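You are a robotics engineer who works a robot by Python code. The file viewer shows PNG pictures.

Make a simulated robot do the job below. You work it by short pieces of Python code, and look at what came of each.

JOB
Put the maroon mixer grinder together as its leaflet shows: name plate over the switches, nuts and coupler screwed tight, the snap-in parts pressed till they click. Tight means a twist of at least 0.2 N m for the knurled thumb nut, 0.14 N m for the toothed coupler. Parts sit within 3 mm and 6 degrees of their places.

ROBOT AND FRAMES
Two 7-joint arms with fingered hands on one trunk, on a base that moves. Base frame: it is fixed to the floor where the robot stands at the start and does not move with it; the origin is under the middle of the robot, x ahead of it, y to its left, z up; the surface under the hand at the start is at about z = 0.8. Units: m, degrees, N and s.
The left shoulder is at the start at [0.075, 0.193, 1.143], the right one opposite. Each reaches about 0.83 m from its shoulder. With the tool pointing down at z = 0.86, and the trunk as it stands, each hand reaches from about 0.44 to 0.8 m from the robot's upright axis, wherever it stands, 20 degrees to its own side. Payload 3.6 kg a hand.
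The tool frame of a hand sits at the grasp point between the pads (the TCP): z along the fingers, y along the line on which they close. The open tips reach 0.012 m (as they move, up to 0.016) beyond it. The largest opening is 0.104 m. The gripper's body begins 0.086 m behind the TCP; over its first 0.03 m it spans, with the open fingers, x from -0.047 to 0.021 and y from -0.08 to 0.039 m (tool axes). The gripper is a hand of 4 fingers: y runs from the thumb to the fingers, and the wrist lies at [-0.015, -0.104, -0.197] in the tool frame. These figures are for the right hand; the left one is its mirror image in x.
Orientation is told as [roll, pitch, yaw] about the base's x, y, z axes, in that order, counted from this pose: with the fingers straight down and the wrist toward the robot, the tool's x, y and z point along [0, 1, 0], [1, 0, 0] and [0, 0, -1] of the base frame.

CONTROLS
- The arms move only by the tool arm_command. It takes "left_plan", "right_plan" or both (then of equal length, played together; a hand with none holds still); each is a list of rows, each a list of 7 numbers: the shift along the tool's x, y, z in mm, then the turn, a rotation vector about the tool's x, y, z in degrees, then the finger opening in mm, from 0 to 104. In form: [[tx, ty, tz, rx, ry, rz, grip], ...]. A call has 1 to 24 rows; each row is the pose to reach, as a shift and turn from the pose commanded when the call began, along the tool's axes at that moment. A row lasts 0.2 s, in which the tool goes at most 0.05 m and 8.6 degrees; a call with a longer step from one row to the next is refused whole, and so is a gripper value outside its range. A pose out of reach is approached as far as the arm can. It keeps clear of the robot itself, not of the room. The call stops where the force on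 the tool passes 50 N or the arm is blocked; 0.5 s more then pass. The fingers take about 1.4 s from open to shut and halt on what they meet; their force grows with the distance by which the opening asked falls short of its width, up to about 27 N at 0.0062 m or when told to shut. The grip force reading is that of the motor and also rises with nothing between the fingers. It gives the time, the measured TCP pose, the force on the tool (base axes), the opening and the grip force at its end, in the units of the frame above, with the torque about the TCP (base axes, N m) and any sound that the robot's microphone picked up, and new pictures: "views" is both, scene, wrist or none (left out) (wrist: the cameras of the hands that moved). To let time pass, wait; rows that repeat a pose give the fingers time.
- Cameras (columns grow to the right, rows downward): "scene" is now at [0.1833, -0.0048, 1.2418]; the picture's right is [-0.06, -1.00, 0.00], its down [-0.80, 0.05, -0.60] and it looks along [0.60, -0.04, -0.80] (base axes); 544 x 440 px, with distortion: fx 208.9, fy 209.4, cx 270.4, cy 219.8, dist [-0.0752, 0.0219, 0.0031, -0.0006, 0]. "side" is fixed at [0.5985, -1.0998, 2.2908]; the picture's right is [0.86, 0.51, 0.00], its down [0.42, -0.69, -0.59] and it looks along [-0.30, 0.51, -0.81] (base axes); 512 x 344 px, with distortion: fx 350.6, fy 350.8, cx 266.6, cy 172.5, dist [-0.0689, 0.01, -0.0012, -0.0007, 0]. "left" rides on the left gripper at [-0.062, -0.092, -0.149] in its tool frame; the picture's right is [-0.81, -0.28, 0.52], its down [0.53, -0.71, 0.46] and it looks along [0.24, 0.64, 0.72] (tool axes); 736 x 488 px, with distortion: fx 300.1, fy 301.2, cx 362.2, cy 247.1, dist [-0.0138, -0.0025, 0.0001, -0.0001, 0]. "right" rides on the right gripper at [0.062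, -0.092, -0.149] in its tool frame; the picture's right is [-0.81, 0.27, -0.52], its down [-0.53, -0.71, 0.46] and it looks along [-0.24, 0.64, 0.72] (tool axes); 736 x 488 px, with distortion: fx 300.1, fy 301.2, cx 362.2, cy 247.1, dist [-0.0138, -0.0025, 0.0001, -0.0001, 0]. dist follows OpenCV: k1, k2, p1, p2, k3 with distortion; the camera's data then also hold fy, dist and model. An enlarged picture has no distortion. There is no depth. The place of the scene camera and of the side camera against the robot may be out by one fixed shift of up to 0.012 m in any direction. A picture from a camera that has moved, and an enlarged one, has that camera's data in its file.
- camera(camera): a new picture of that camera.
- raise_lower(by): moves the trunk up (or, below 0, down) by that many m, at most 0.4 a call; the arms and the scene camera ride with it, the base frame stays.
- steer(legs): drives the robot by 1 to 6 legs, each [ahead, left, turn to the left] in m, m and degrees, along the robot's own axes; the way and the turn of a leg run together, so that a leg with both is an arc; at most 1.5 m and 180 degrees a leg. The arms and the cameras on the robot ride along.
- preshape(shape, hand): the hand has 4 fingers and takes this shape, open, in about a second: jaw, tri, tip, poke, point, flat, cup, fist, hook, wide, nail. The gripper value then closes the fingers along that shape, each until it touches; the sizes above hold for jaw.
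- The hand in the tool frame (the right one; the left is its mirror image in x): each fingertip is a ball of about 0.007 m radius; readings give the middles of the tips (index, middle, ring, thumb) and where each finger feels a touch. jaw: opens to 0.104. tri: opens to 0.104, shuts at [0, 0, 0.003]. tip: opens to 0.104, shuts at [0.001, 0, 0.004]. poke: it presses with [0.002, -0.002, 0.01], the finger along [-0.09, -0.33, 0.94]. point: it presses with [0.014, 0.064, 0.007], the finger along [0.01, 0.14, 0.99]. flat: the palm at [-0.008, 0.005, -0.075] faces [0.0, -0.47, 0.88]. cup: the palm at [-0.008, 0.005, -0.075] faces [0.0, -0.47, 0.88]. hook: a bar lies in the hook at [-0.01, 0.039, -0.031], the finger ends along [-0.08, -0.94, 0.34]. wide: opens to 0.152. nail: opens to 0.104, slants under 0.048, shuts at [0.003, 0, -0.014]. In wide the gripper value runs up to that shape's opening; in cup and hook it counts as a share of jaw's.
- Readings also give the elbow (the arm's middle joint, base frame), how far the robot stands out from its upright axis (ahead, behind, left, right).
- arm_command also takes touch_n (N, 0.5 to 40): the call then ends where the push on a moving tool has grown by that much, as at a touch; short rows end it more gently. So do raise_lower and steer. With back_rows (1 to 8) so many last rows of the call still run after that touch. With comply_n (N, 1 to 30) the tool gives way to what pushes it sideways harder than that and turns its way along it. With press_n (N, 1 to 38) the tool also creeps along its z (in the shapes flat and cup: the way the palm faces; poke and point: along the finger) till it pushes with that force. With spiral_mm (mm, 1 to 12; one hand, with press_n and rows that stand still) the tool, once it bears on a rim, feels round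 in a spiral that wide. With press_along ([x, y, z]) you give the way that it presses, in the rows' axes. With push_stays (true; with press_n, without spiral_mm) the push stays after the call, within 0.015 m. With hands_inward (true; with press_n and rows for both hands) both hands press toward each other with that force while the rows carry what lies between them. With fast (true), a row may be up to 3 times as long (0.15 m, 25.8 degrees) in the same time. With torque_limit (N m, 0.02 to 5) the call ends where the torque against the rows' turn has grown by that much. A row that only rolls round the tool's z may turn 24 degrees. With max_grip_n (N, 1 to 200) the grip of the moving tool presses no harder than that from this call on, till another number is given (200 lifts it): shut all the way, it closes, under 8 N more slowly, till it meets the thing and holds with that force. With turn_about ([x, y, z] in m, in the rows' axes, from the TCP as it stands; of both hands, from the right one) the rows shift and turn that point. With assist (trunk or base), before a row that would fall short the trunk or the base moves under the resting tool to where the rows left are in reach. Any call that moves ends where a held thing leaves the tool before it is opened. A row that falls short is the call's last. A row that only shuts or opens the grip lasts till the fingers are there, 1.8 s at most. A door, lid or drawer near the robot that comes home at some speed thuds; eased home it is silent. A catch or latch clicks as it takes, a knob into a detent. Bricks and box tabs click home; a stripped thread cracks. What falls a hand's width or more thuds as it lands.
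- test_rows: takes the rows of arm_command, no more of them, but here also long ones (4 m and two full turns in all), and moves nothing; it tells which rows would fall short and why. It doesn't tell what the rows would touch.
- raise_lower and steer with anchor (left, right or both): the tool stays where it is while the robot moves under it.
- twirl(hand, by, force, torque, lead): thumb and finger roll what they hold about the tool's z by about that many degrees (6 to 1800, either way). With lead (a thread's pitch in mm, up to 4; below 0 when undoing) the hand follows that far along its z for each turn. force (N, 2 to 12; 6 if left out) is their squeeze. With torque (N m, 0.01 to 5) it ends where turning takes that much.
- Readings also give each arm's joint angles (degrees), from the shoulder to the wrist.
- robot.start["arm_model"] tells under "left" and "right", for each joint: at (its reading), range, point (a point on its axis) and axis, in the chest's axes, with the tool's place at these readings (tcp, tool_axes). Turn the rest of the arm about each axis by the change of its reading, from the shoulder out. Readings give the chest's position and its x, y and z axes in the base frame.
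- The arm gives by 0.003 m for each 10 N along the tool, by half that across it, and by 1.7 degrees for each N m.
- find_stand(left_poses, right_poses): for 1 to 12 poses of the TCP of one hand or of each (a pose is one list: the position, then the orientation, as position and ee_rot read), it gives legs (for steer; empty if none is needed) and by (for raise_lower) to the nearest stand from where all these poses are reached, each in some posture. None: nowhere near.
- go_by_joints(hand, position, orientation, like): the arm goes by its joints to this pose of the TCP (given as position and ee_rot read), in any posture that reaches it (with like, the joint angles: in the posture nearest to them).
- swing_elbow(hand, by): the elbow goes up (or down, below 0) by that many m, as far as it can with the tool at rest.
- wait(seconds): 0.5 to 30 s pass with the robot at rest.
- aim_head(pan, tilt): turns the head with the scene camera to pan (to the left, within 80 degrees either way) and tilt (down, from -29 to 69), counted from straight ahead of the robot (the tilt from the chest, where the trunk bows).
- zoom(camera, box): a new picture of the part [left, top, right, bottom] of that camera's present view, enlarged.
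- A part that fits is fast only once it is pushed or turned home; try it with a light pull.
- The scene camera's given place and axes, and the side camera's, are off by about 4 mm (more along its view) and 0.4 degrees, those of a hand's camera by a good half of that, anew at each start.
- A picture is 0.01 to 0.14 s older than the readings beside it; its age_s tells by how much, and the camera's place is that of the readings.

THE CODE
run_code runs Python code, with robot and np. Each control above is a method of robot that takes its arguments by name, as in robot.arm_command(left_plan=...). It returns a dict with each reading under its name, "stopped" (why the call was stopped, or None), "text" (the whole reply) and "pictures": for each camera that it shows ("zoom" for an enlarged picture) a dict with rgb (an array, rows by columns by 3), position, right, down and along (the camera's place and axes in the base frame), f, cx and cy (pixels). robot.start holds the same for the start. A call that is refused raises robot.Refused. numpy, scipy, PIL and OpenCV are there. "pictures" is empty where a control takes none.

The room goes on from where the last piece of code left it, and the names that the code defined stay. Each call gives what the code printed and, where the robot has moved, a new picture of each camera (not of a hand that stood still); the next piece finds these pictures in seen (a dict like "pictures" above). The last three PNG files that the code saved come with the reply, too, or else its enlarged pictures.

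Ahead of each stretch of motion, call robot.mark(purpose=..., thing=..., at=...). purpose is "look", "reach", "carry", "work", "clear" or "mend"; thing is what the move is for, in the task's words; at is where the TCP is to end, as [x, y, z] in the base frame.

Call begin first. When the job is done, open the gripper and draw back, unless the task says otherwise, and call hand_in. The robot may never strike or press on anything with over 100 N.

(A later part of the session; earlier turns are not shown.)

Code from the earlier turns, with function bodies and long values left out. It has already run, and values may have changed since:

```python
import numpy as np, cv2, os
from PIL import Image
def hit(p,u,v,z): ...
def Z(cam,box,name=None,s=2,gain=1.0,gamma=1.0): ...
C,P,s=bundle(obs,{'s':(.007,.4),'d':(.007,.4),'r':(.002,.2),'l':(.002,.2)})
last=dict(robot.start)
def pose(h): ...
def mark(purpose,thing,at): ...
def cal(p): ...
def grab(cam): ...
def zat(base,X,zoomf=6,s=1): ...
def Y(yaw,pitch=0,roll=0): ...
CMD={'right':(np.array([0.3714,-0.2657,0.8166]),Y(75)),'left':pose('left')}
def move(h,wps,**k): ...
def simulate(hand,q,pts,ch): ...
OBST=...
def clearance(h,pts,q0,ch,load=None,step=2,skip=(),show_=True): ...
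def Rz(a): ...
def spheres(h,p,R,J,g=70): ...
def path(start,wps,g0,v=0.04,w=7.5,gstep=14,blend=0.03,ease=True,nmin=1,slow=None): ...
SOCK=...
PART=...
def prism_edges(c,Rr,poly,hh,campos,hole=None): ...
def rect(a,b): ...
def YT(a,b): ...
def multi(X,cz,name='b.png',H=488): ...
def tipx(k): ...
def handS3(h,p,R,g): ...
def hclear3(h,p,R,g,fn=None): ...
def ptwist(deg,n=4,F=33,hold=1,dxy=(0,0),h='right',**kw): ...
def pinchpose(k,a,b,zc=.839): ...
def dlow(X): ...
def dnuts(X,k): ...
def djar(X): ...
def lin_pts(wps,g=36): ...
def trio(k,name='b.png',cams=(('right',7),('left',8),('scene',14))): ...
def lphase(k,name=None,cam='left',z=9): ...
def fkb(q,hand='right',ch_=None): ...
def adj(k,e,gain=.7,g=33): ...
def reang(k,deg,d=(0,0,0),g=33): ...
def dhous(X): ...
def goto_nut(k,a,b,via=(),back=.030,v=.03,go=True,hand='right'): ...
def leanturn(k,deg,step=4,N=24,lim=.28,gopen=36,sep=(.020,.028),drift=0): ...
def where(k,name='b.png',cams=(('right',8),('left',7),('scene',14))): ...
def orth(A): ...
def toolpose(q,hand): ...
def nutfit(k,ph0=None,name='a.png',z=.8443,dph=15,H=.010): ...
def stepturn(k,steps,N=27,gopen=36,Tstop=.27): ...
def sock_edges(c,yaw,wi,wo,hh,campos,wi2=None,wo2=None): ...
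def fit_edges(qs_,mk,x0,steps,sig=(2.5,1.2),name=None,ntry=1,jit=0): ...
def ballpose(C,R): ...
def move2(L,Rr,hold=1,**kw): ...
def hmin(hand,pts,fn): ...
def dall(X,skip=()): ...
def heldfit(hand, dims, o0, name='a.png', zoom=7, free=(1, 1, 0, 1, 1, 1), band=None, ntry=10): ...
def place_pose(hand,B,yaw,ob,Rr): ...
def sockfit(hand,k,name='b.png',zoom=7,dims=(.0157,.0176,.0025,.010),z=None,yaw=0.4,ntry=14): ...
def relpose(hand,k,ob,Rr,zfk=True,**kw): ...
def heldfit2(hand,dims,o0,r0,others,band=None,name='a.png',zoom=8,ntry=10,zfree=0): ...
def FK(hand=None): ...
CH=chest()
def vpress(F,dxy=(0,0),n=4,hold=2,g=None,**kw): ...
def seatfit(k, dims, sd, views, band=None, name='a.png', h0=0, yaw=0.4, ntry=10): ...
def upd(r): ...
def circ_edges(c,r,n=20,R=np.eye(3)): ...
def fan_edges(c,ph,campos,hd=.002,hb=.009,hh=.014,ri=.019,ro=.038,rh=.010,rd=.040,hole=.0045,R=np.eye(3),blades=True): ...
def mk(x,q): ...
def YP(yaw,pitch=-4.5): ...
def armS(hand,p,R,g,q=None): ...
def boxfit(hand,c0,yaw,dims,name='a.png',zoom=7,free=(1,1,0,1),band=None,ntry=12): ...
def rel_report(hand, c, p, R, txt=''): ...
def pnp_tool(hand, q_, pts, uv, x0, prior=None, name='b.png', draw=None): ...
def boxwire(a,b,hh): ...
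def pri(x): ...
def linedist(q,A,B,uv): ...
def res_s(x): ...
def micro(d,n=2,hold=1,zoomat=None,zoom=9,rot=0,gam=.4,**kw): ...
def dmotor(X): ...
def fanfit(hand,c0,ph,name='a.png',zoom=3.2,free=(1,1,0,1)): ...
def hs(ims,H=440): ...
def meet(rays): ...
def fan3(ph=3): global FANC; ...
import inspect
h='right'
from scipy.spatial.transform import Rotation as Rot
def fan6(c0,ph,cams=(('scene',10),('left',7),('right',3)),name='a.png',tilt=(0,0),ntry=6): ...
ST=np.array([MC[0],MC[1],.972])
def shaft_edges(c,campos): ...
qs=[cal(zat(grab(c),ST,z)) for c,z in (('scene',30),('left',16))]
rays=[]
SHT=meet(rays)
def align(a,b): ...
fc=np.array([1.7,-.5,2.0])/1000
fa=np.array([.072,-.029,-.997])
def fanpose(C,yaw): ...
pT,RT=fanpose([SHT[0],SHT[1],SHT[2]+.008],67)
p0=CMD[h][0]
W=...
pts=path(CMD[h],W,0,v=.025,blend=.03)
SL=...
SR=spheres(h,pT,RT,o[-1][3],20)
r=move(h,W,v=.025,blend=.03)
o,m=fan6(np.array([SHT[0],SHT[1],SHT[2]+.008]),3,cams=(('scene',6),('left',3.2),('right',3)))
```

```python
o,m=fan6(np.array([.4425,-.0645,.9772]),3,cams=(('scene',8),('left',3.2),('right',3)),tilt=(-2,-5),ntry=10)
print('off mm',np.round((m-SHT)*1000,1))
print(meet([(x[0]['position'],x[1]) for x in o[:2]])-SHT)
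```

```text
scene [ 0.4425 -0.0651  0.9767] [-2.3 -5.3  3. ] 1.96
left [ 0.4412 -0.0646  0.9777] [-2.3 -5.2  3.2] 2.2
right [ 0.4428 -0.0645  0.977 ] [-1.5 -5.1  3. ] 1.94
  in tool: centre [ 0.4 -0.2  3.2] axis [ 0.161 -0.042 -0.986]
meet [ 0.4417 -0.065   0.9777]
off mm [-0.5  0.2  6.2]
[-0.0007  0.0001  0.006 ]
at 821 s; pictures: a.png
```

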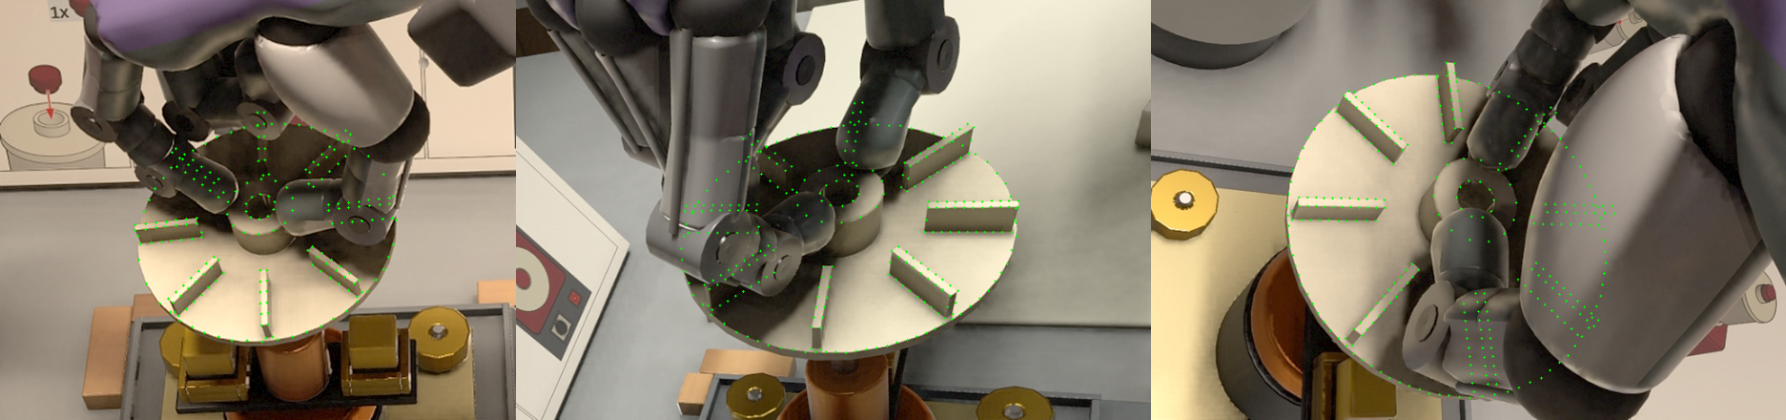

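```python
mark('carry','fan',[.4445,-.0645,.932])
p,R=pose(h); f0=FK()
D=[(.2,0,-3),(.35,-.1,-6),(.5,-.15,-9),(.7,-.25,-13),(.9,-.35,-17),(1.0,-.4,-22)]
rows=[[*(R.T@np.array(d)),0,0,0,0] for d in D]
r=upd(robot.arm_command(right_plan=rows,touch_n=2.5)); CMD[h]=(.5*FK()+.5*pose(h)[0],pose(h)[1])
print(r['stopped'],np.round((FK()-f0)*1000,1),r['right_wrist_force'],r['right_width'],r['right_touch'])
dz=(FK()-f0)[2]
o,m=fan6(np.array([.4425,-.0648,.9772+dz]),3,cams=(('scene',8),('left',3.2),('right',3)),tilt=(-1,-2),ntry=10)
print('off mm',np.round((m-SHT)*1000,1))
```

```text
stopped in row 6 (right hand): the force on the tool changed by as much as was asked; the commanded pose now lies on the row's line, as far along as the tool got [  1.4  -1.5 -20.6] [0.8, 0.1, -0.8] 0.0123 [[-0.0009, 0.0078, -0.0079], None, None, [0.0003, -0.0095, -0.0069]]
scene [ 0.4427 -0.0643  0.9504] [0.8 5.  4.1] 1.43
left [ 0.4421 -0.065   0.9571] [-0.4 -4.1 -0.5] 2.14
right [ 0.4446 -0.0647  0.9555] [ 0.2 -3.7 -0.7] 1.91
  in tool: centre [0.8 0.1 3.3] axis [ 0.127 -0.059 -0.99 ]
meet [ 0.442  -0.0653  0.9557]
off mm [ -0.2  -0.1 -15.8]
at 822 s; pictures: scene, right, side, a.png
```

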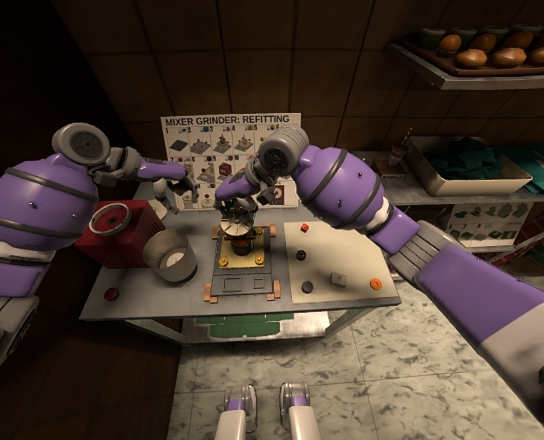

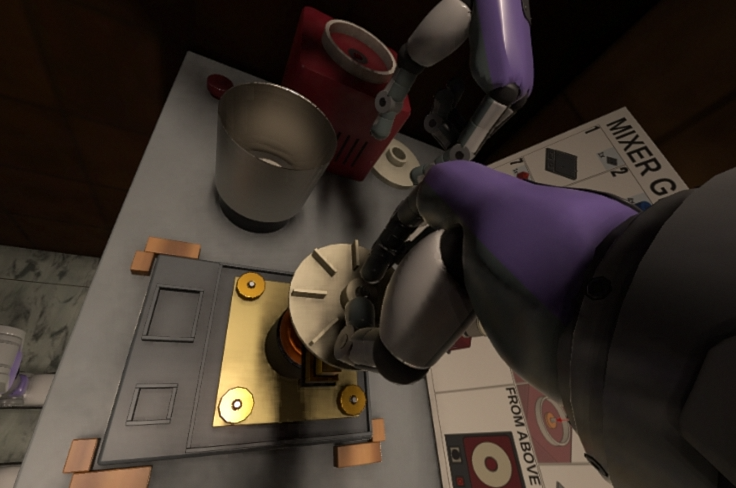

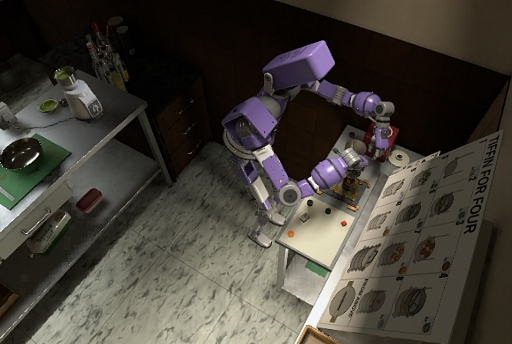

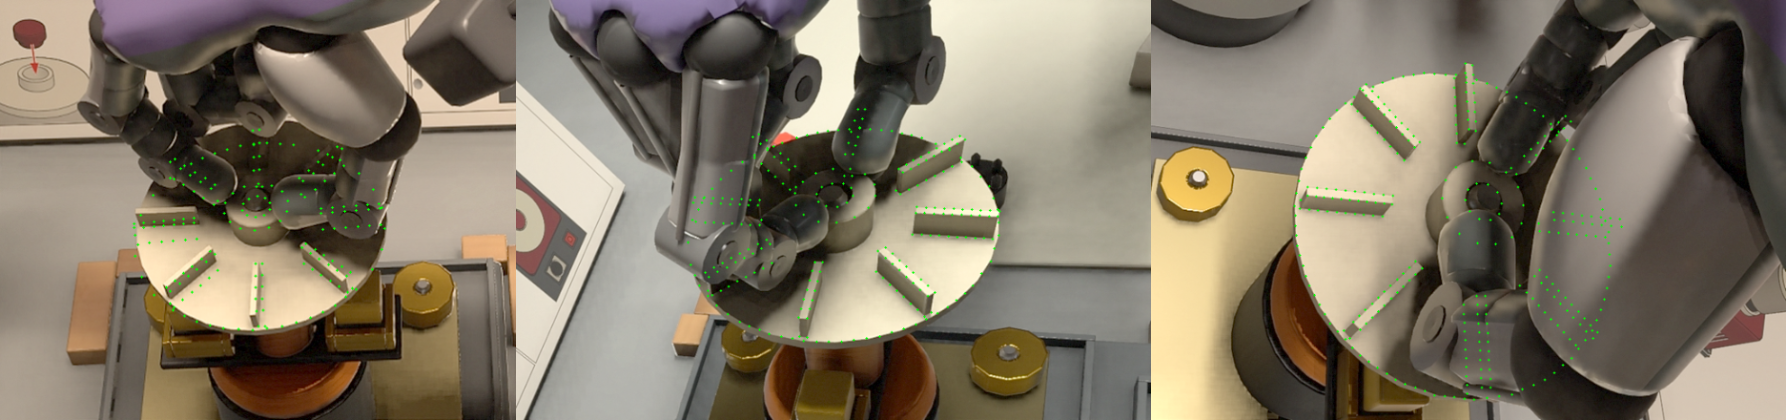

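```python
p,R=pose(h); f0=FK()
n=6; rv=R.T@np.array([0,2.5,0])
rows=[[*(R.T@np.array([0,0.3*(i+1)/n,-30*(i+1)/n])),*(rv*min(1,(i+1)/3)),0] for i in range(n)]
r=upd(robot.arm_command(right_plan=rows,touch_n=4,turn_about=[0,0,-.008])); CMD[h]=(.5*FK()+.5*pose(h)[0],pose(h)[1])
print(r['stopped'],np.round((FK()-f0)*1000,1),r['right_wrist_force'],r['right_width'],r['right_touch'])
dz=(FK()-f0)[2]
o,m=fan6(np.array([.4425,-.0648,.956+dz]),0,cams=(('scene',8),('left',3.2),('right',3)),tilt=(0,-1),ntry=10)
print('off mm',np.round((m-SHT)*1000,1))
```

```text
None [  0.1   0.3 -28.7] [0.0, -0.2, -0.5] 0.0123 [[-0.0005, 0.0083, -0.0081], None, None, [-0.0007, -0.0102, -0.0075]]
scene [ 0.4441 -0.0653  0.9267] [-0.4 -1.  -0.9] 2.04
left [ 0.4423 -0.0652  0.9283] [-0.2 -0.7 -0.9] 2.17
right [ 0.4425 -0.0646  0.9272] [ 0.2 -0.6 -0.8] 1.89
  in tool: centre [1.1 0.  3. ] axis [ 0.112 -0.06  -0.992]
meet [ 0.4423 -0.0653  0.9284]
off mm [  0.1  -0.  -43.1]
at 824 s; pictures: scene, right, side, a.png
```

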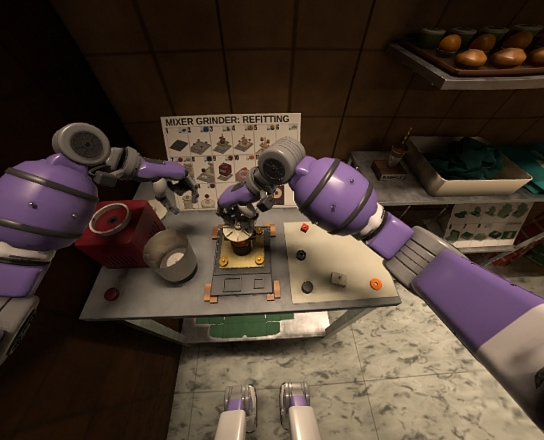

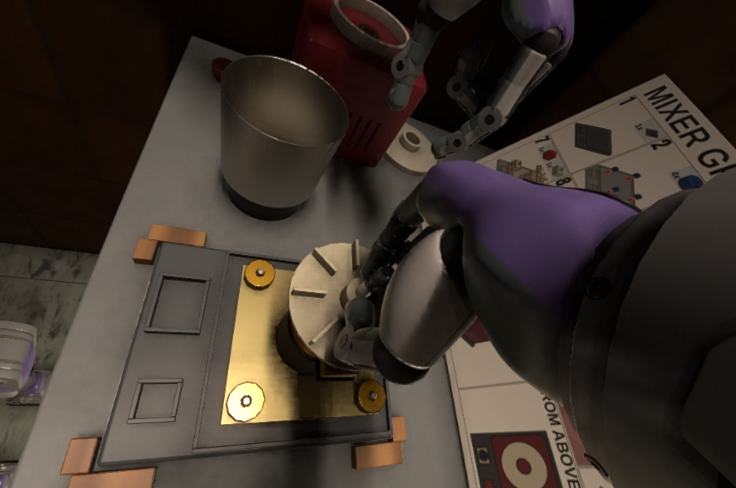

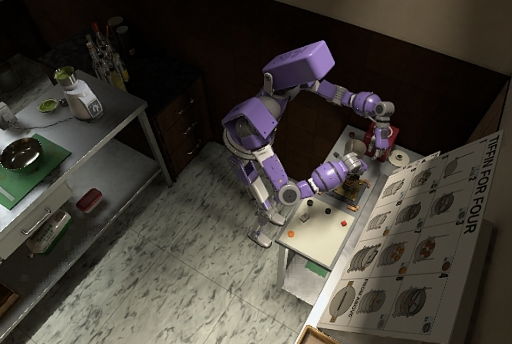

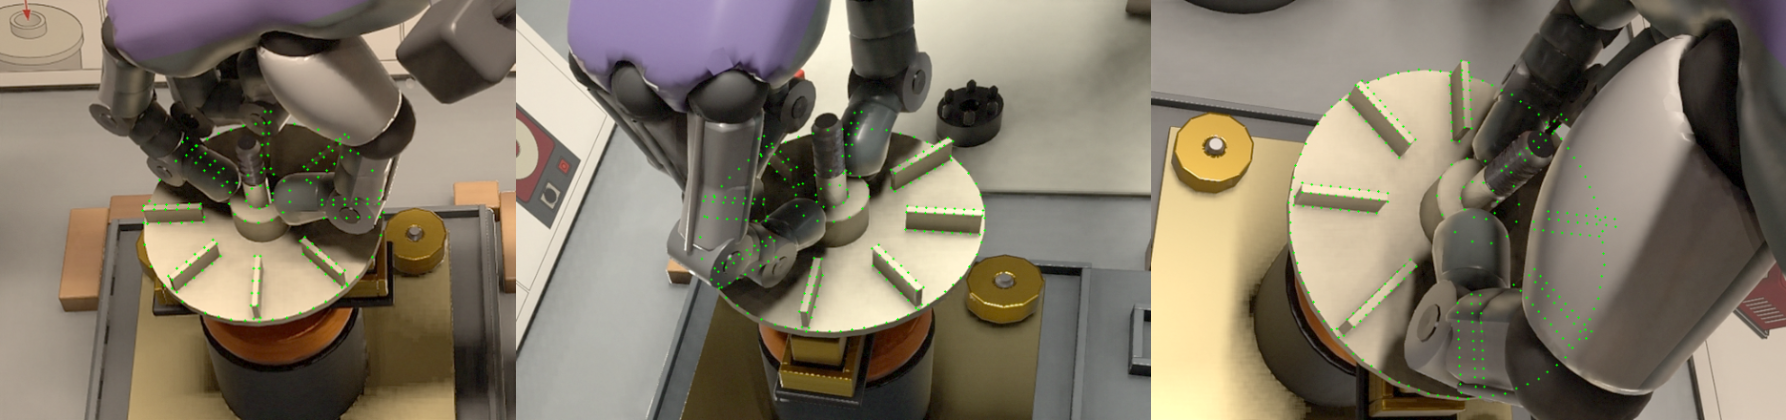

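```python
mark('work','fan',pose(h)[0]-[0,0,.002])
r=micro((0,0,-4),n=4,hold=0,touch_n=4)
print(r['right_width'],r['right_touch'])
o,m=fan6(np.array([.4425,-.0652,.9275]),0,cams=(('scene',8),('left',3.2),('right',3)),tilt=(0,-1),ntry=6)
print('off mm',np.round((m-SHT)*1000,1))
import glob,os
print(sorted(glob.glob('*.png'),key=os.path.getmtime)[:40])
```

```text
t 825.6 stop stopped in row 4 (right hand): moved [-0.4  0.4 -2. ] F [1.1, 0.4, 0.3] tips [0.0024, 0.0144, -0.0126] [0.0016, -0.0151, -0.015]
0.013 [[-0.0005, 0.0094, -0.0077], None, None, [0.0006, -0.0098, -0.0082]]
scene [ 0.4441 -0.0653  0.9255] [-0.9  0.   2.4] 2.03
left [ 0.4423 -0.0648  0.9271] [-0.6  0.3  2.7] 2.16
right [ 0.443  -0.0642  0.9251] [0.3 0.6 2.6] 1.86
  in tool: centre [0.6 0.4 3.5] axis [ 0.09  -0.052 -0.995]
meet [ 0.4425 -0.0652  0.927 ]
off mm [  0.2   0.1 -44.5]
['leaf.png', 'b.png', 'c.png', 'a.png']
at 826 s; pictures: scene, side, a.png
```

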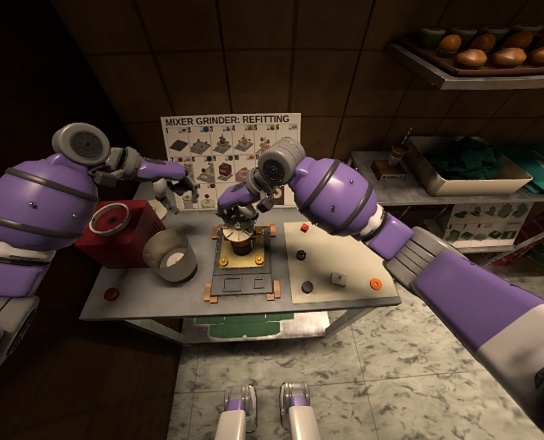

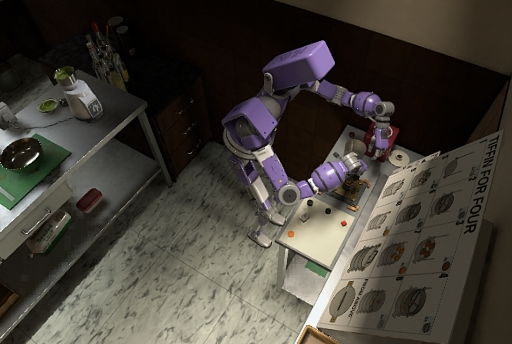

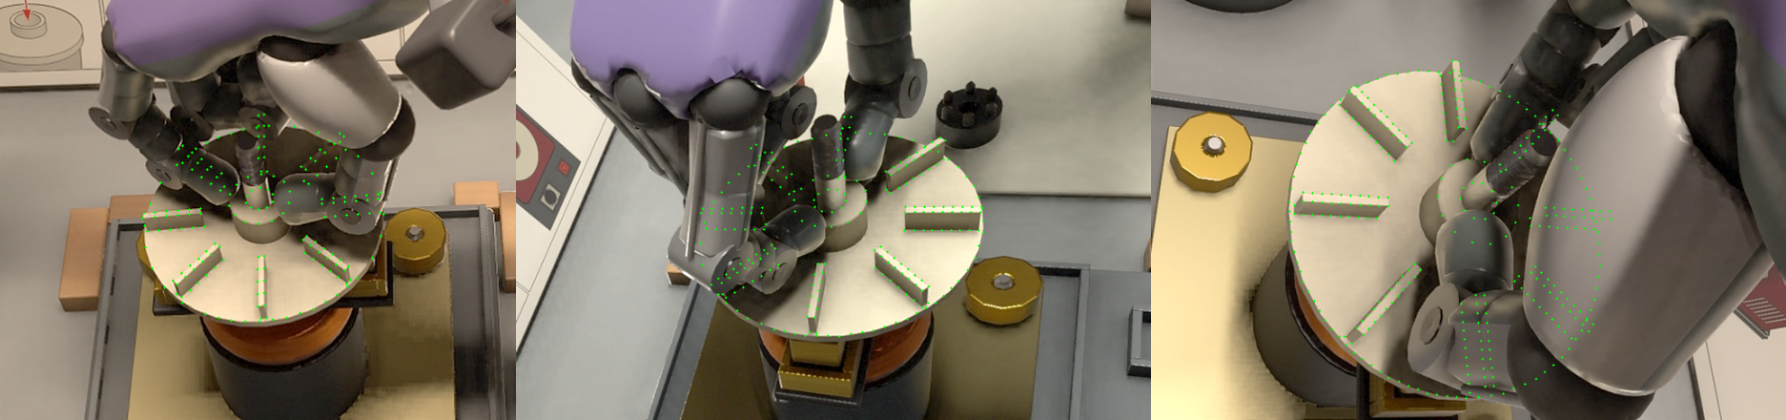

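```python
im=Image.open('leaf.png'); print(im.size); im.save('a.png')
print(P); print(SOCK); print(PART)
multi([.338,-.075,.82],(('scene',7),('left',3.5),('right',2.5)),'b.png',440)
multi([.336,-.326,.82],(('scene',14),('left',12)),'c.png',440)
```

```text
(544, 442)
{'blue1': array([ 0.5275, -0.3915,  0.8177]), 'nutFR': array([ 0.5071, -0.4569,  0.8221]), 'nutMR': array([ 0.4129, -0.4316,  0.8205]), 'nutN': array([ 0.3561, -0.3847,  0.8205]), 'nutL': array([ 0.4643, -0.2463,  0.822 ]), 'red': array([ 0.5106, -0.2569,  0.833 ]), 'br1': array([ 0.4714, -0.2124,  0.8293]), 'br2': array([ 0.4212, -0.2847,  0.8294]), 'coup': array([ 0.4173, -0.2343,  0.8213]), 'blue2': array([ 0.3724, -0.2666,  0.8176]), 'blue3': array([ 0.3015, -0.2789,  0.8176]), 'blue4': array([ 0.3174, -0.3782,  0.8177]), 'wash': array([ 0.3211, -0.4299,  0.8123]), 'fan': array([ 0.4373, -0.3628,  0.8225]), 'shaft': array([ 0.336 , -0.3259,  0.8389]), 'knob': array([ 0.3208, -0.237 ,  0.823 ]), 'matFL': array([ 0.5423, -0.192 ,  0.8062]), 'matNL': array([ 0.2842, -0.1924,  0.8053]), 'matFR': array([ 0.5434, -0.4796,  0.8067]), 'sFL': array([ 0.4911, -0.0168,  0.847 ]), 'sFR': array([ 0.4915, -0.1143,  0.8465]), 'sNR': array([ 0.3929, -0.1143,  0.8469]), 'houshole': array([0.4776, 0.2714, 0.9388]), 'cap': array([0.3213, 0.2851, 0.824 ]), 'leafBL': array([0.6084, 0.1747, 0.8068]), 'blkFLa': array([0.5325, 0.0371, 0.8142]), 'sNL': array([ 0.3925, -0.0165,  0.8469]), 'lid': array([0.608 , 0.2623, 0.8277]), 'mNL': array([0.7266, 0.3245, 0.8082]), 'mNR': array([0.728 , 0.2273, 0.8081]), 'mFR': array([0.826 , 0.2283, 0.8081]), 'mtop': array([0.7754, 0.2756, 0.9498]), 'br1f': (array([ 0.4714, -0.2124,  0.8293]), -9.5329527859257, 13.829745649414521, 15.992985392564934), 'br2f': (array([ 0.4212, -0.2847,  0.8294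]), 44.64014262328658, 15.70938050163523, 13.736168520705478)}
{'speed': array([ 0.3383, -0.039 ,  0.8235]), 'red': array([ 0.3384, -0.109 ,  0.8235]), 'bL': array([ 0.4428, -0.0368,  0.9055]), 'bR': array([ 0.4429, -0.0928,  0.9055])}
{'red': (0.0135, 0.83), 'fan': (0.04, 0.8205), 'shaft': (0.025, 0.828), 'knob': (0.015, 0.823), 'coup': (0.014, 0.826), 'wash': (0.016, 0.8125)}
at 826 s; pictures: a.png, b.png, c.png
```

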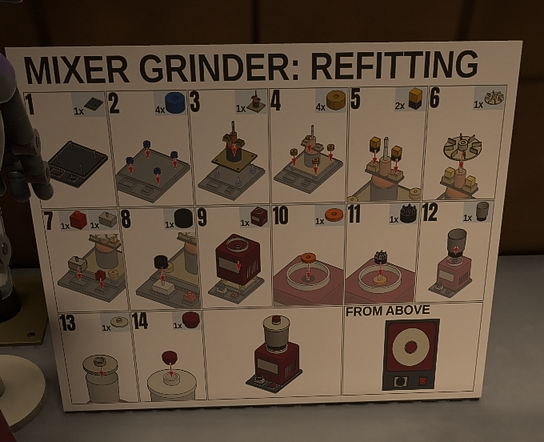

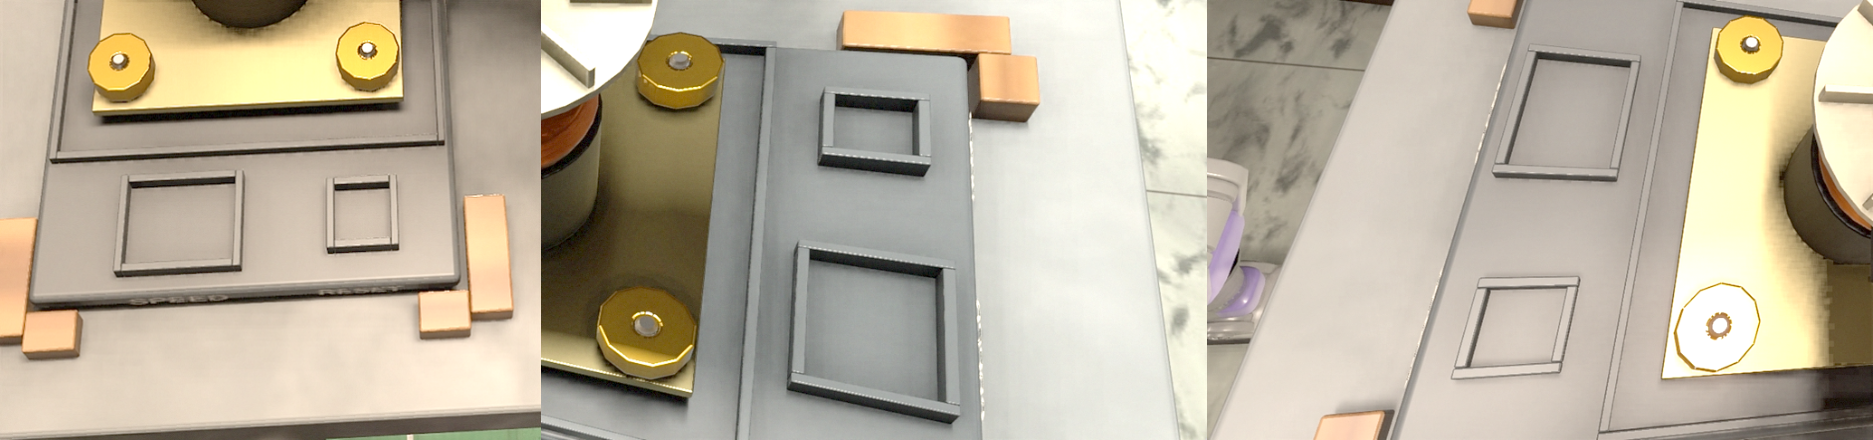

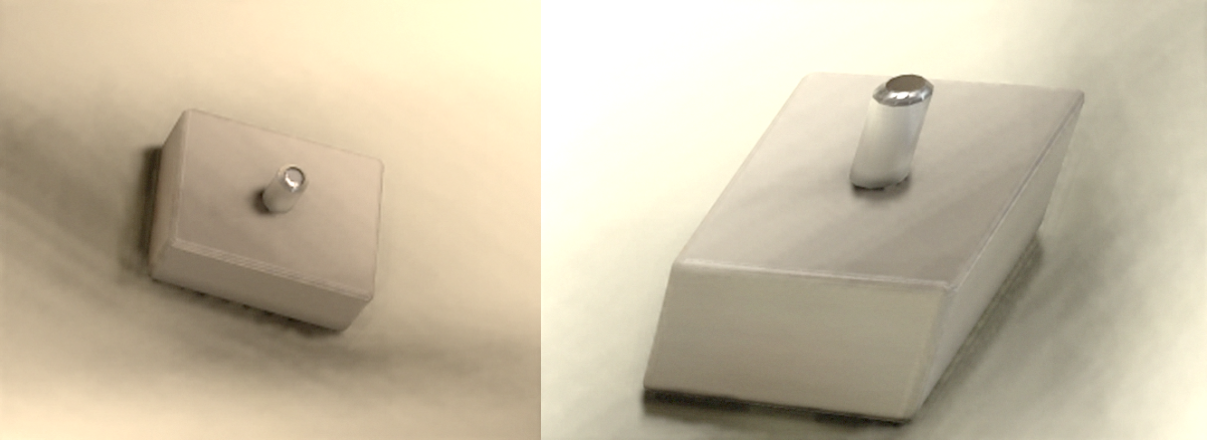

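```python
def sock3(k,dims,cams=(('scene',14),('left',7),('right',5)),name='a.png',fitd=True):
    c0=SOCK[k].copy(); rays=[]; ims=[]; D=[]
    for c,z in cams:
        q=cal(zat(grab(c),c0,z))
        x,s,im=fit_edges([q],lambda x,q:sock_edges(c0+[x[0]/1000,x[1]/1000,0],x[2],x[3]/1000,(x[3]+2*x[5])/1000,x[6]/1000,q['position'],x[4]/1000,(x[4]+2*x[5])/1000),[0,0,0,*dims],[1,1,.7]+([.7,.7,.2,.4] if fitd else [0,0,0,0]),sig=(6,3,1.5),ntry=10,jit=1.3); ims+=im
        print(c,np.round(x,2),round(s,2)); rays.append((q['position'],c0+[x[0]/1000,x[1]/1000,0])); D.append(x)
    Image.fromarray(hs(ims,420)).save(name); m=meet(rays) if len(rays)>1 else rays[0][1]; print(k,np.round(m,4)); return m,np.mean(D,0),rays
S1=sock3('speed',(32,40,3,6),name='a.png')
S2=sock3('red',(23,21,3,6),name='b.png')
```

```text
scene [-3.16  0.54  0.33 31.69 39.19  2.71 -0.  ] 3.1
left [-0.52  1.34  0.2  29.94 39.37  2.62  7.87] 3.2
right [ 0.61 -1.13  0.09 34.51 44.2   0.35  7.28] 4.18
speed [ 0.3373 -0.0386  0.8198]
scene [-1.75 -0.71  0.26 24.6  22.36  0.    7.84] 3.53
left [ 0.44  1.17 -0.   25.86 24.67  0.    7.37] 4.16
right [ 0.94 -0.99  0.12 23.   22.44  1.    7.81] 4.1
red [ 0.3384 -0.1098  0.8201]
at 826 s; pictures: a.png, b.png
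```

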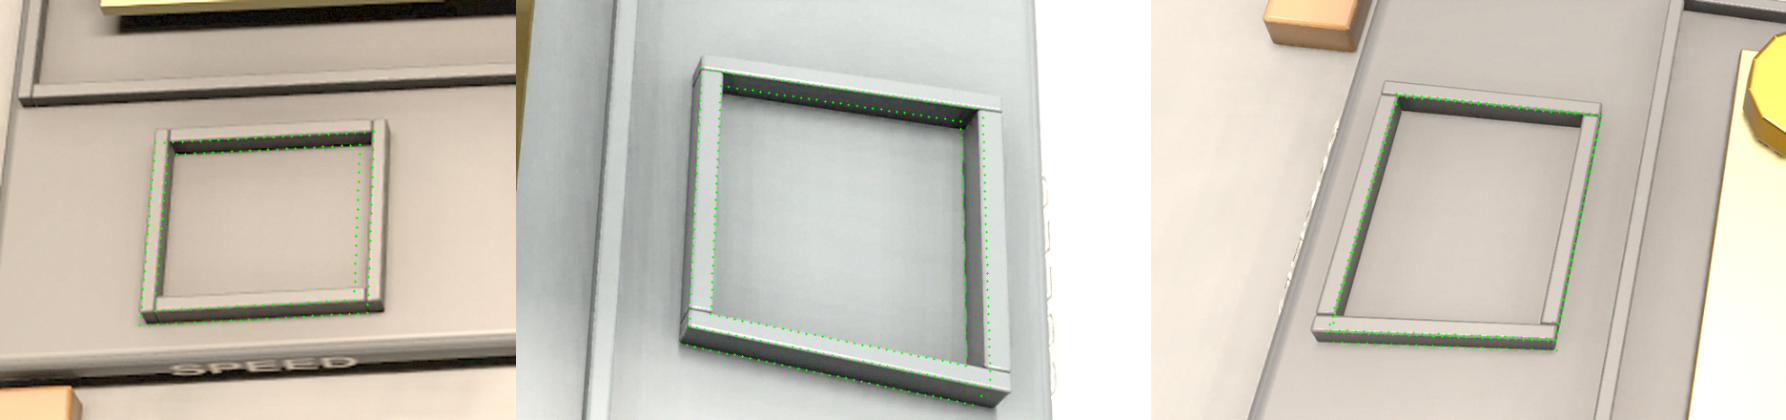

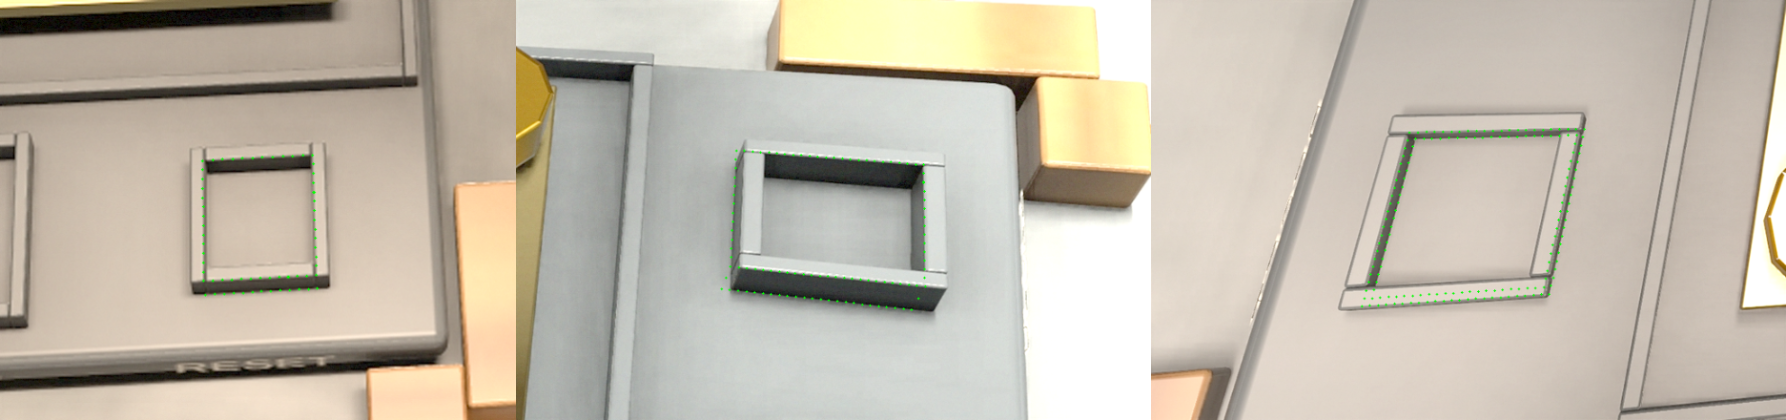

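```python
def box3(c0,yaw,dims,cams,name='a.png',fitd=True,ntry=12):
    c0=np.array(c0); qs=[cal(zat(grab(c),c0-[0,0,dims[2]/2000],z)) for c,z in cams]; rays=[]; ims=[]; D=[]
    for q in qs:
        x,s,im=fit_edges([q],lambda x,q:prism_edges(c0+[x[0]/1000,x[1]/1000,0],Rz(x[2]),rect(x[3]/1000,x[4]/1000),x[5]/1000,q['position']),[0,0,yaw,*dims],[1,1,2]+([.8,.8,.8] if fitd else [0,0,0]),sig=(6,3,1.5),ntry=ntry,jit=1.4); ims+=im
        print(q['cam'],np.round(x,2),round(s,2)); rays.append((q['position'],c0+[x[0]/1000,x[1]/1000,0])); D.append(x)
    Image.fromarray(hs(ims,420)).save(name); m=meet(rays) if len(rays)>1 else rays[0][1]; print(np.round(m,4)); return m,np.mean(D,0)
B1=box3((.336,-.326,.826),-19,(30,38,18),(('scene',14),('left',10)),'a.png')
multi([.5106,-.257,.82],(('scene',14),('left',10),('side',14)),'c.png',440)
```

```text
scene [ -1.15   2.87 -18.42  23.32  41.81  24.12] 2.1
left [  0.4   -0.62 -19.4   29.97  39.18  20.93] 2.86
[ 0.3357 -0.3235  0.8272]
at 826 s; pictures: a.png, c.png
```

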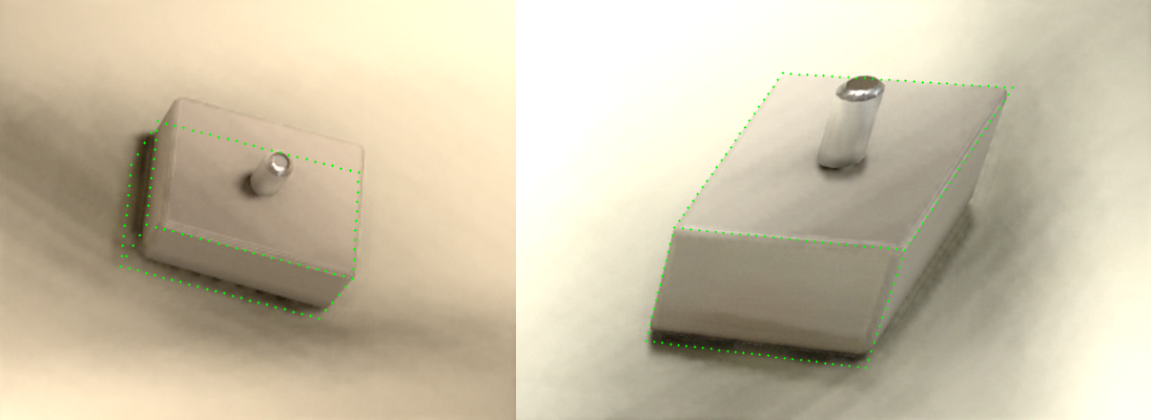

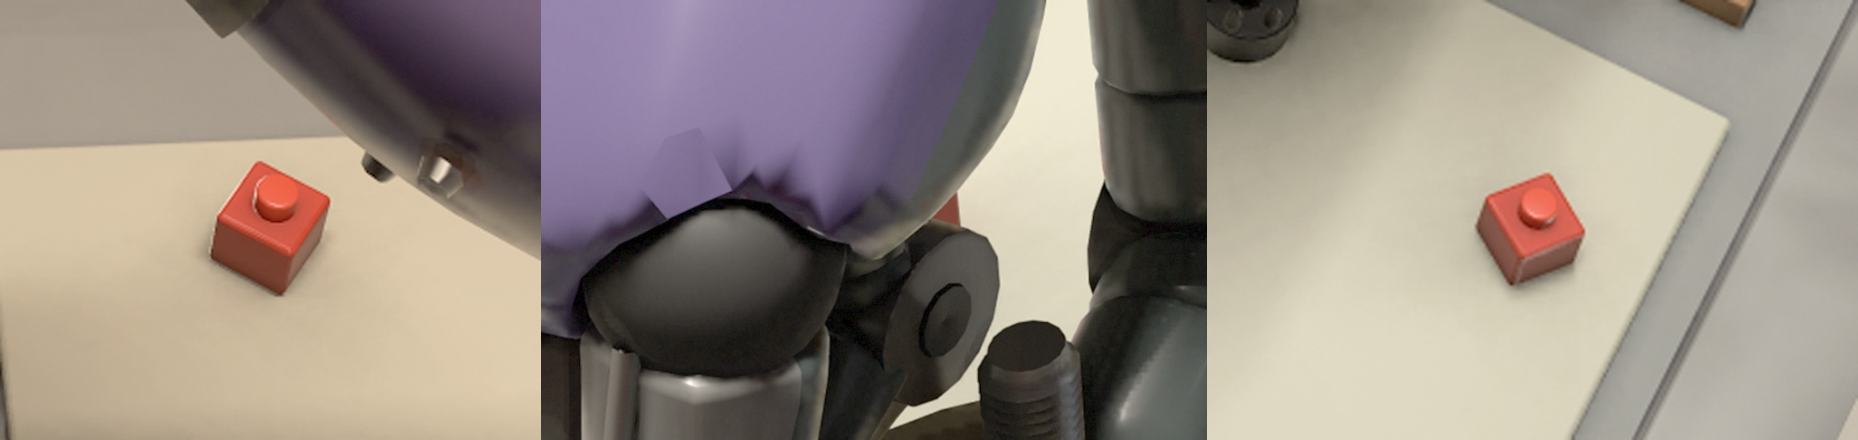

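```python
def picks(c0,cam,z,pts,off=0,H=420,zz=None):
    q=cal(zat(grab(cam),np.array(c0),z)); s=q['rgb'].shape[0]/H
    return np.array([hit(q,(u-off)*s,v*s,zz if zz is not None else c0[2]) for u,v in pts]),q['position']
def rectof(X):
    c=X.mean(0); e=[X[(i+1)%4]-X[i] for i in range(4)]
    return np.round(c,4),[round(float(np.linalg.norm(v[:2]))*1000,1) for v in e],[round(float(np.degrees(np.arctan2(v[1],v[0]))),1) for v in e]
rays=[]
for cam,z,off,o_,i_ in (('scene',14,0,[(157,129),(387,120),(383,301),(141,313)],[(170,141),(371,133),(367,288),(156,298)]),('left',7,516,[(700,57),(1001,97),(1010,388),(682,326)],[(722,72),(980,111),(987,368),(712,312)]),('right',5,1151,[(1384,81),(1602,104),(1557,339),(1312,329)],[(1398,96),(1583,115),(1543,324),(1336,314)])):
    X,cp=picks(SOCK['speed'],cam,z,o_,off); Xi,_=picks(SOCK['speed'],cam,z,i_,off); print(cam,rectof(X),rectof(Xi)); rays.append((cp,(X.mean(0)+Xi.mean(0))/2))
print(meet(rays)); rays=[]
for cam,z,off,o_,i_ in (('scene',14,0,[(190,148),(326,143),(329,276),(191,282)],[(205,161),(311,156),(313,263),(206,268)]),('left',7,516,[(744,141),(944,154),(947,289),(738,270)],[(765,154),(924,165),(926,270),(761,255)]),('right',5,1151,[(1393,116),(1585,113),(1549,295),(1339,309)],[(1407,135),(1563,132),(1532,275),(1367,287)])):
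    X,cp=picks(SOCK['red'],cam,z,o_,off); Xi,_=picks(SOCK['red'],cam,z,i_,off); print(cam,rectof(X),rectof(Xi)); rays.append((cp,(X.mean(0)+Xi.mean(0))/2))
print(meet(rays)); rays=[]
c0=np.array([.336,-.326,.826])
for cam,z,off,o_ in (('scene',14,0,[(176,96),(366,146),(356,277),(163,225)]),('left',10,516,[(781,73),(1009,88),(903,250),(675,229)])):
    X,cp=picks(c0-[0,0,.009],cam,z,o_,off,zz=.826); print(cam,rectof(X)); rays.append((cp,X.mean(0)))
print(meet(rays)); rays=[]
c0=np.array([.5106,-.257,.82])
for cam,z,off,o_ in (('scene',14,0,[(259,161),(331,199),(292,255),(217,215)]),('side',14,1207,[(1549,172),(1585,230),(1521,259),(1485,197)])):
    X,cp=picks(c0,cam,z,o_,off,H=440,zz=.8265); print(cam,rectof(X)); rays.append((cp,X.mean(0)))
print(meet(rays))
```

```text
scene (array([ 0.3375, -0.0399,  0.8235]), [47.1, 37.2, 47.5, 37.6], [-90.4, -179.2, 90.1, 0.2]) (array([ 0.3376, -0.0397,  0.8235]), [41.0, 31.9, 41.5, 32.1], [-90.4, -179.2, 90.0, -0.1])
left (array([ 0.337 , -0.0389,  0.8235]), [37.6, 46.6, 38.1, 46.9], [-179.1, 90.1, 1.3, -90.5]) (array([ 0.3366, -0.039 ,  0.8235]), [32.1, 41.4, 32.0, 41.5], [179.7, 90.2, -0.1, -89.7])
right (array([ 0.3375, -0.0388,  0.8235]), [37.4, 46.9, 37.6, 46.8], [0.0, -89.4, 179.9, 90.4]) (array([ 0.3375, -0.0389,  0.8235]), [31.6, 41.5, 32.0, 41.4], [-0.0, -89.1, 179.7, 90.3])
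[ 0.3373 -0.0392  0.8236]
scene (array([ 0.3377, -0.1097,  0.8235]), [27.6, 27.3, 27.2, 27.4], [-90.6, 179.6, 89.7, 0.4]) (array([ 0.3377, -0.1097,  0.8235]), [21.5, 21.9, 21.2, 21.9], [-90.0, 179.5, 89.9, 0.4])
left (array([ 0.337 , -0.1088,  0.8235]), [27.4, 27.3, 27.6, 27.4], [-179.1, 90.2, 1.2, -90.1]) (array([ 0.3367, -0.1092,  0.8235]), [21.7, 21.4, 21.9, 21.4], [-179.2, 90.3, 0.9, -90.1])
right (array([ 0.3377, -0.1089,  0.8235]), [27.4, 27.1, 27.7, 27.1], [0.1, -89.0, -179.8, 90.3]) (array([ 0.3377, -0.1089,  0.8235]), [22.1, 21.1, 21.9, 21.5], [0.0, -89.7, -179.1, 90.8])
[ 0.3374 -0.1092  0.8236]
scene (array([ 0.3376, -0.3262,  0.826 ]), [39.7, 29.2, 39.1, 29.3], [-109.0, 160.6, 71.1, -18.3])
left (array([ 0.3366, -0.3265,  0.826 ]), [29.7, 39.1, 29.5, 39.5], [160.4, 70.9, -18.8, -108.7])
[ 0.337  -0.3257  0.8268]
scene (array([ 0.5099, -0.258 ,  0.8265]), [18.8, 18.7, 19.3, 18.8], [-127.6, 143.0, 52.6, -38.7])
side (array([ 0.5119, -0.2587,  0.8265]), [18.5, 19.8, 19.5, 19.3], [-36.1, -123.7, 142.5, 53.5])
[ 0.5115 -0.2582  0.8249]
at 826 s; pictures: 2339_zoom.png, 2341_zoom.png, 2343_zoom.png
```

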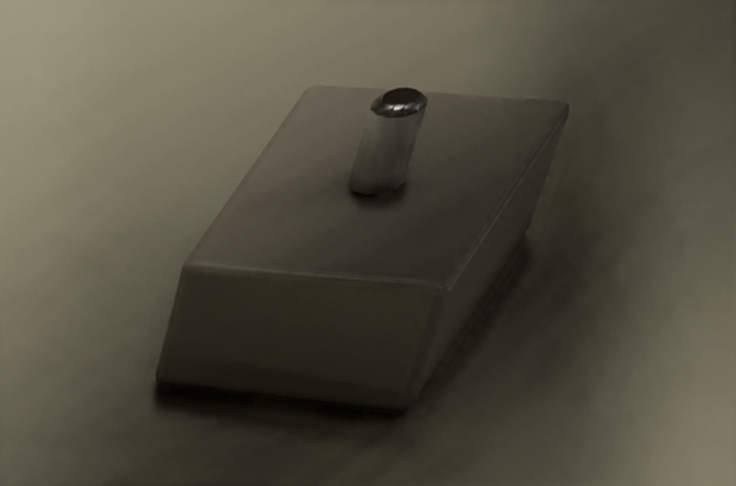

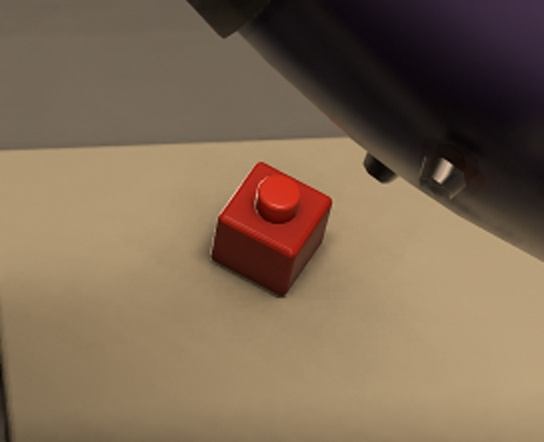

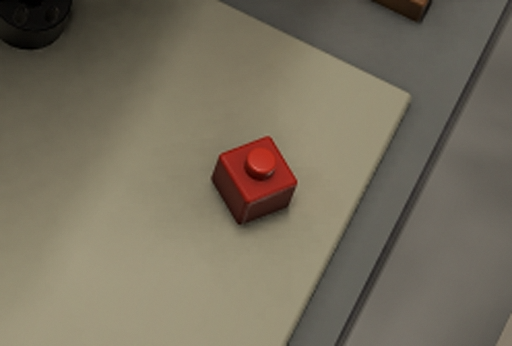

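```python
SOCK['speed']=np.array([.3373,-.0392,.8236]); SOCK['red']=np.array([.3374,-.1092,.8236])
SPD=np.array([.337,-.3258,.8265]); RED=np.array([.5103,-.2581,.8265])
print(OBST.keys())
def dfan(X): 
    r=np.hypot(X[0]-SHT[0],X[1]-SHT[1]); dr=r-.040; dz=max(.926-X[2],X[2]-.937,0) ; return np.hypot(max(dr,0),dz) if (dr>0 or dz>0) else dr
OBST['fan']=dfan
p0,R0=CMD[h]
W=[(p0+[0,0,.05],R0,34),(np.array([.40,-.16,.985]),Y(70),50),(SPD+[0,0,.05],Y(71),60)]
pts=path(CMD[h],W,0,v=.04,blend=.03); o=clearance(h,pts,np.array(last['right_joint angles']),CH,step=3)
W2=[(SPD,Y(71),50),(SPD+[0,0,.05],Y(71),40),(SOCK['speed']+[0,0,.05],Y(90),40),(SOCK['speed']+[0,0,.013],Y(90),40)]
pts2=path(pts[-1][:2],W2,60,v=.04,blend=.02); o2=clearance(h,pts2,o[-1][0],CH,step=3)
```

```text
dict_keys(['wall', 'back', 'leaf', 'housing', 'jar', 'table', 'motor'])
0 [ 0.445 -0.065  0.94 ] [ 63  18 -52  98  58 -77  -7] e0 m38 elb [ 0.27 -0.39  1.06] fan/tip -33
3 [ 0.439 -0.077  0.977] [ 67  20 -50 100  66 -82 -13] e0 m33 elb [ 0.28 -0.39  1.08] motor/tip 3
6 [ 0.426 -0.104  0.981] [ 69  21 -50  95  80 -89 -35] e0 m26 elb [ 0.29 -0.4   1.09] motor/tip 5
9 [ 0.412 -0.134  0.983] [ 72  22 -52  91  89 -98 -56] e0 m17 elb [ 0.3 -0.4  1.1] fan/tip 35
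12 [ 0.397 -0.169  0.977] [  73   23  -54   91   93 -107  -72] e0 m8 elb [ 0.3  -0.41  1.11] fan/tip 61
15 [ 0.361 -0.261  0.919] [  62   39  -52   99   92 -103  -83] e0 m12 elb [ 0.24 -0.49  1.09] fan/ringf 122
18 [ 0.337 -0.326  0.876] [ 55  49 -51 100  91 -99 -93] e0 m16 elb [ 0.19 -0.53  1.09] table/pip 92
  min: wall/pip@1 386, back/wrist@11 329, leaf/ringf@0 180, housing/pip@0 223, jar/pip@0 101, table/pip@18 92, motor/tip@4 -5, fan/tip@0 -33, trunk/@0 185 | margin 8 err 0.0
0 [ 0.337 -0.326  0.857] [ 54  48 -52  97  89 -98 -96] e0 m17 elb [ 0.19 -0.52  1.09] table/pip 72
3 [ 0.337 -0.297  0.876] [  56   44  -53  100   89 -100  -91] e0 m15 elb [ 0.21 -0.51  1.08] table/pip 92
6 [ 0.337 -0.188  0.875] [  61   28  -60   96   84 -102  -85] e0 m13 elb [ 0.25 -0.43  1.06] fan/palm 71
9 [ 0.337 -0.079  0.874] [  65    9  -66   83   81 -102  -85] e0 m13 elb [ 0.28 -0.33  1.06] fan/thenar 19
12 [ 0.337 -0.039  0.837] [ 65   1 -69  70  77 -98 -91] e0 m17 elb [ 0.28 -0.29  1.06] motor/flange 1
  min: wall/mcp@11 346, back/wrist@12 385, leaf/wrist@12 220, housing/palm@12 189, jar/palm@12 50, table/pip@12 53, motor/flange@12 1, fan/flange@12 11, trunk/@12 153 | margin 13 err 0.0
at 826 s; pictures: none, as the robot has not moved
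```

```python
import types,dis
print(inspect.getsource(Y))
G_=globals(); used={}
def gl(code):
    s={i.argval for i in dis.get_instructions(code) if i.opname=='LOAD_GLOBAL'}
    for k in code.co_consts:
        if isinstance(k,types.CodeType): s|=gl(k)
    return s
for k_,f_ in list(G_.items()):
    if isinstance(f_,types.FunctionType) and f_.__globals__ is G_:
        for n_ in gl(f_.__code__):
            if n_ in G_ and not isinstance(G_[n_],(types.FunctionType,types.ModuleType,type)): used.setdefault(n_,[]).append(k_)
for n_,v_ in used.items(): print(n_,type(G_[n_]).__name__,v_[:6])
print(type(Z))
```

```text
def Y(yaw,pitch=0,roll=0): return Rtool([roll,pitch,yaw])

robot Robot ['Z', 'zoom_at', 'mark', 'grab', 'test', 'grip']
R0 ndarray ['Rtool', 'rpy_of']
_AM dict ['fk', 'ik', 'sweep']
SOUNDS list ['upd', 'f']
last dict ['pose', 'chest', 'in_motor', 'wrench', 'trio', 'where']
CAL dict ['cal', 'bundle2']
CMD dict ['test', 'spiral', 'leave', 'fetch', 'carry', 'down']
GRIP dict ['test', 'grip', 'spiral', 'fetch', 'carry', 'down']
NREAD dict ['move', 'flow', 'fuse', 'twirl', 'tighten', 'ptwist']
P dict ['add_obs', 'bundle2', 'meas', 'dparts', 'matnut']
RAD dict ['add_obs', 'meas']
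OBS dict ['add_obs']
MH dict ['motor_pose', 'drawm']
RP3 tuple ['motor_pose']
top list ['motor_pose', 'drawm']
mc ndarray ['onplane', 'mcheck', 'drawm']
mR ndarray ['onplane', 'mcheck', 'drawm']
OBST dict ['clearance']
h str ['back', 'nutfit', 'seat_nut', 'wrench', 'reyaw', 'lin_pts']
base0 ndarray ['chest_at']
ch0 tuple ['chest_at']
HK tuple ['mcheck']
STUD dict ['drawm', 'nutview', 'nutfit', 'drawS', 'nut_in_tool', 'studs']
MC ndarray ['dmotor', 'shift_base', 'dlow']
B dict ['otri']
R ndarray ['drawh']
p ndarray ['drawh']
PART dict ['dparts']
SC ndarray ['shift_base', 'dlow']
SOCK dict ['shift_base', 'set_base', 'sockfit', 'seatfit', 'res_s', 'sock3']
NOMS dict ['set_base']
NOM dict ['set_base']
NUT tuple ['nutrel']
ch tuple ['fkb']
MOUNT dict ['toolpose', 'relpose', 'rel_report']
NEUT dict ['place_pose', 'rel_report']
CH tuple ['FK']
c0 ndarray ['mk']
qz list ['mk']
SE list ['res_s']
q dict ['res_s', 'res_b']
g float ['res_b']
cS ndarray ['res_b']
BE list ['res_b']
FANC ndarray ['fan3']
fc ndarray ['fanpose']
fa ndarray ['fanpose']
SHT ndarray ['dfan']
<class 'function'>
at 826 s; pictures: none, as the robot has not moved
```

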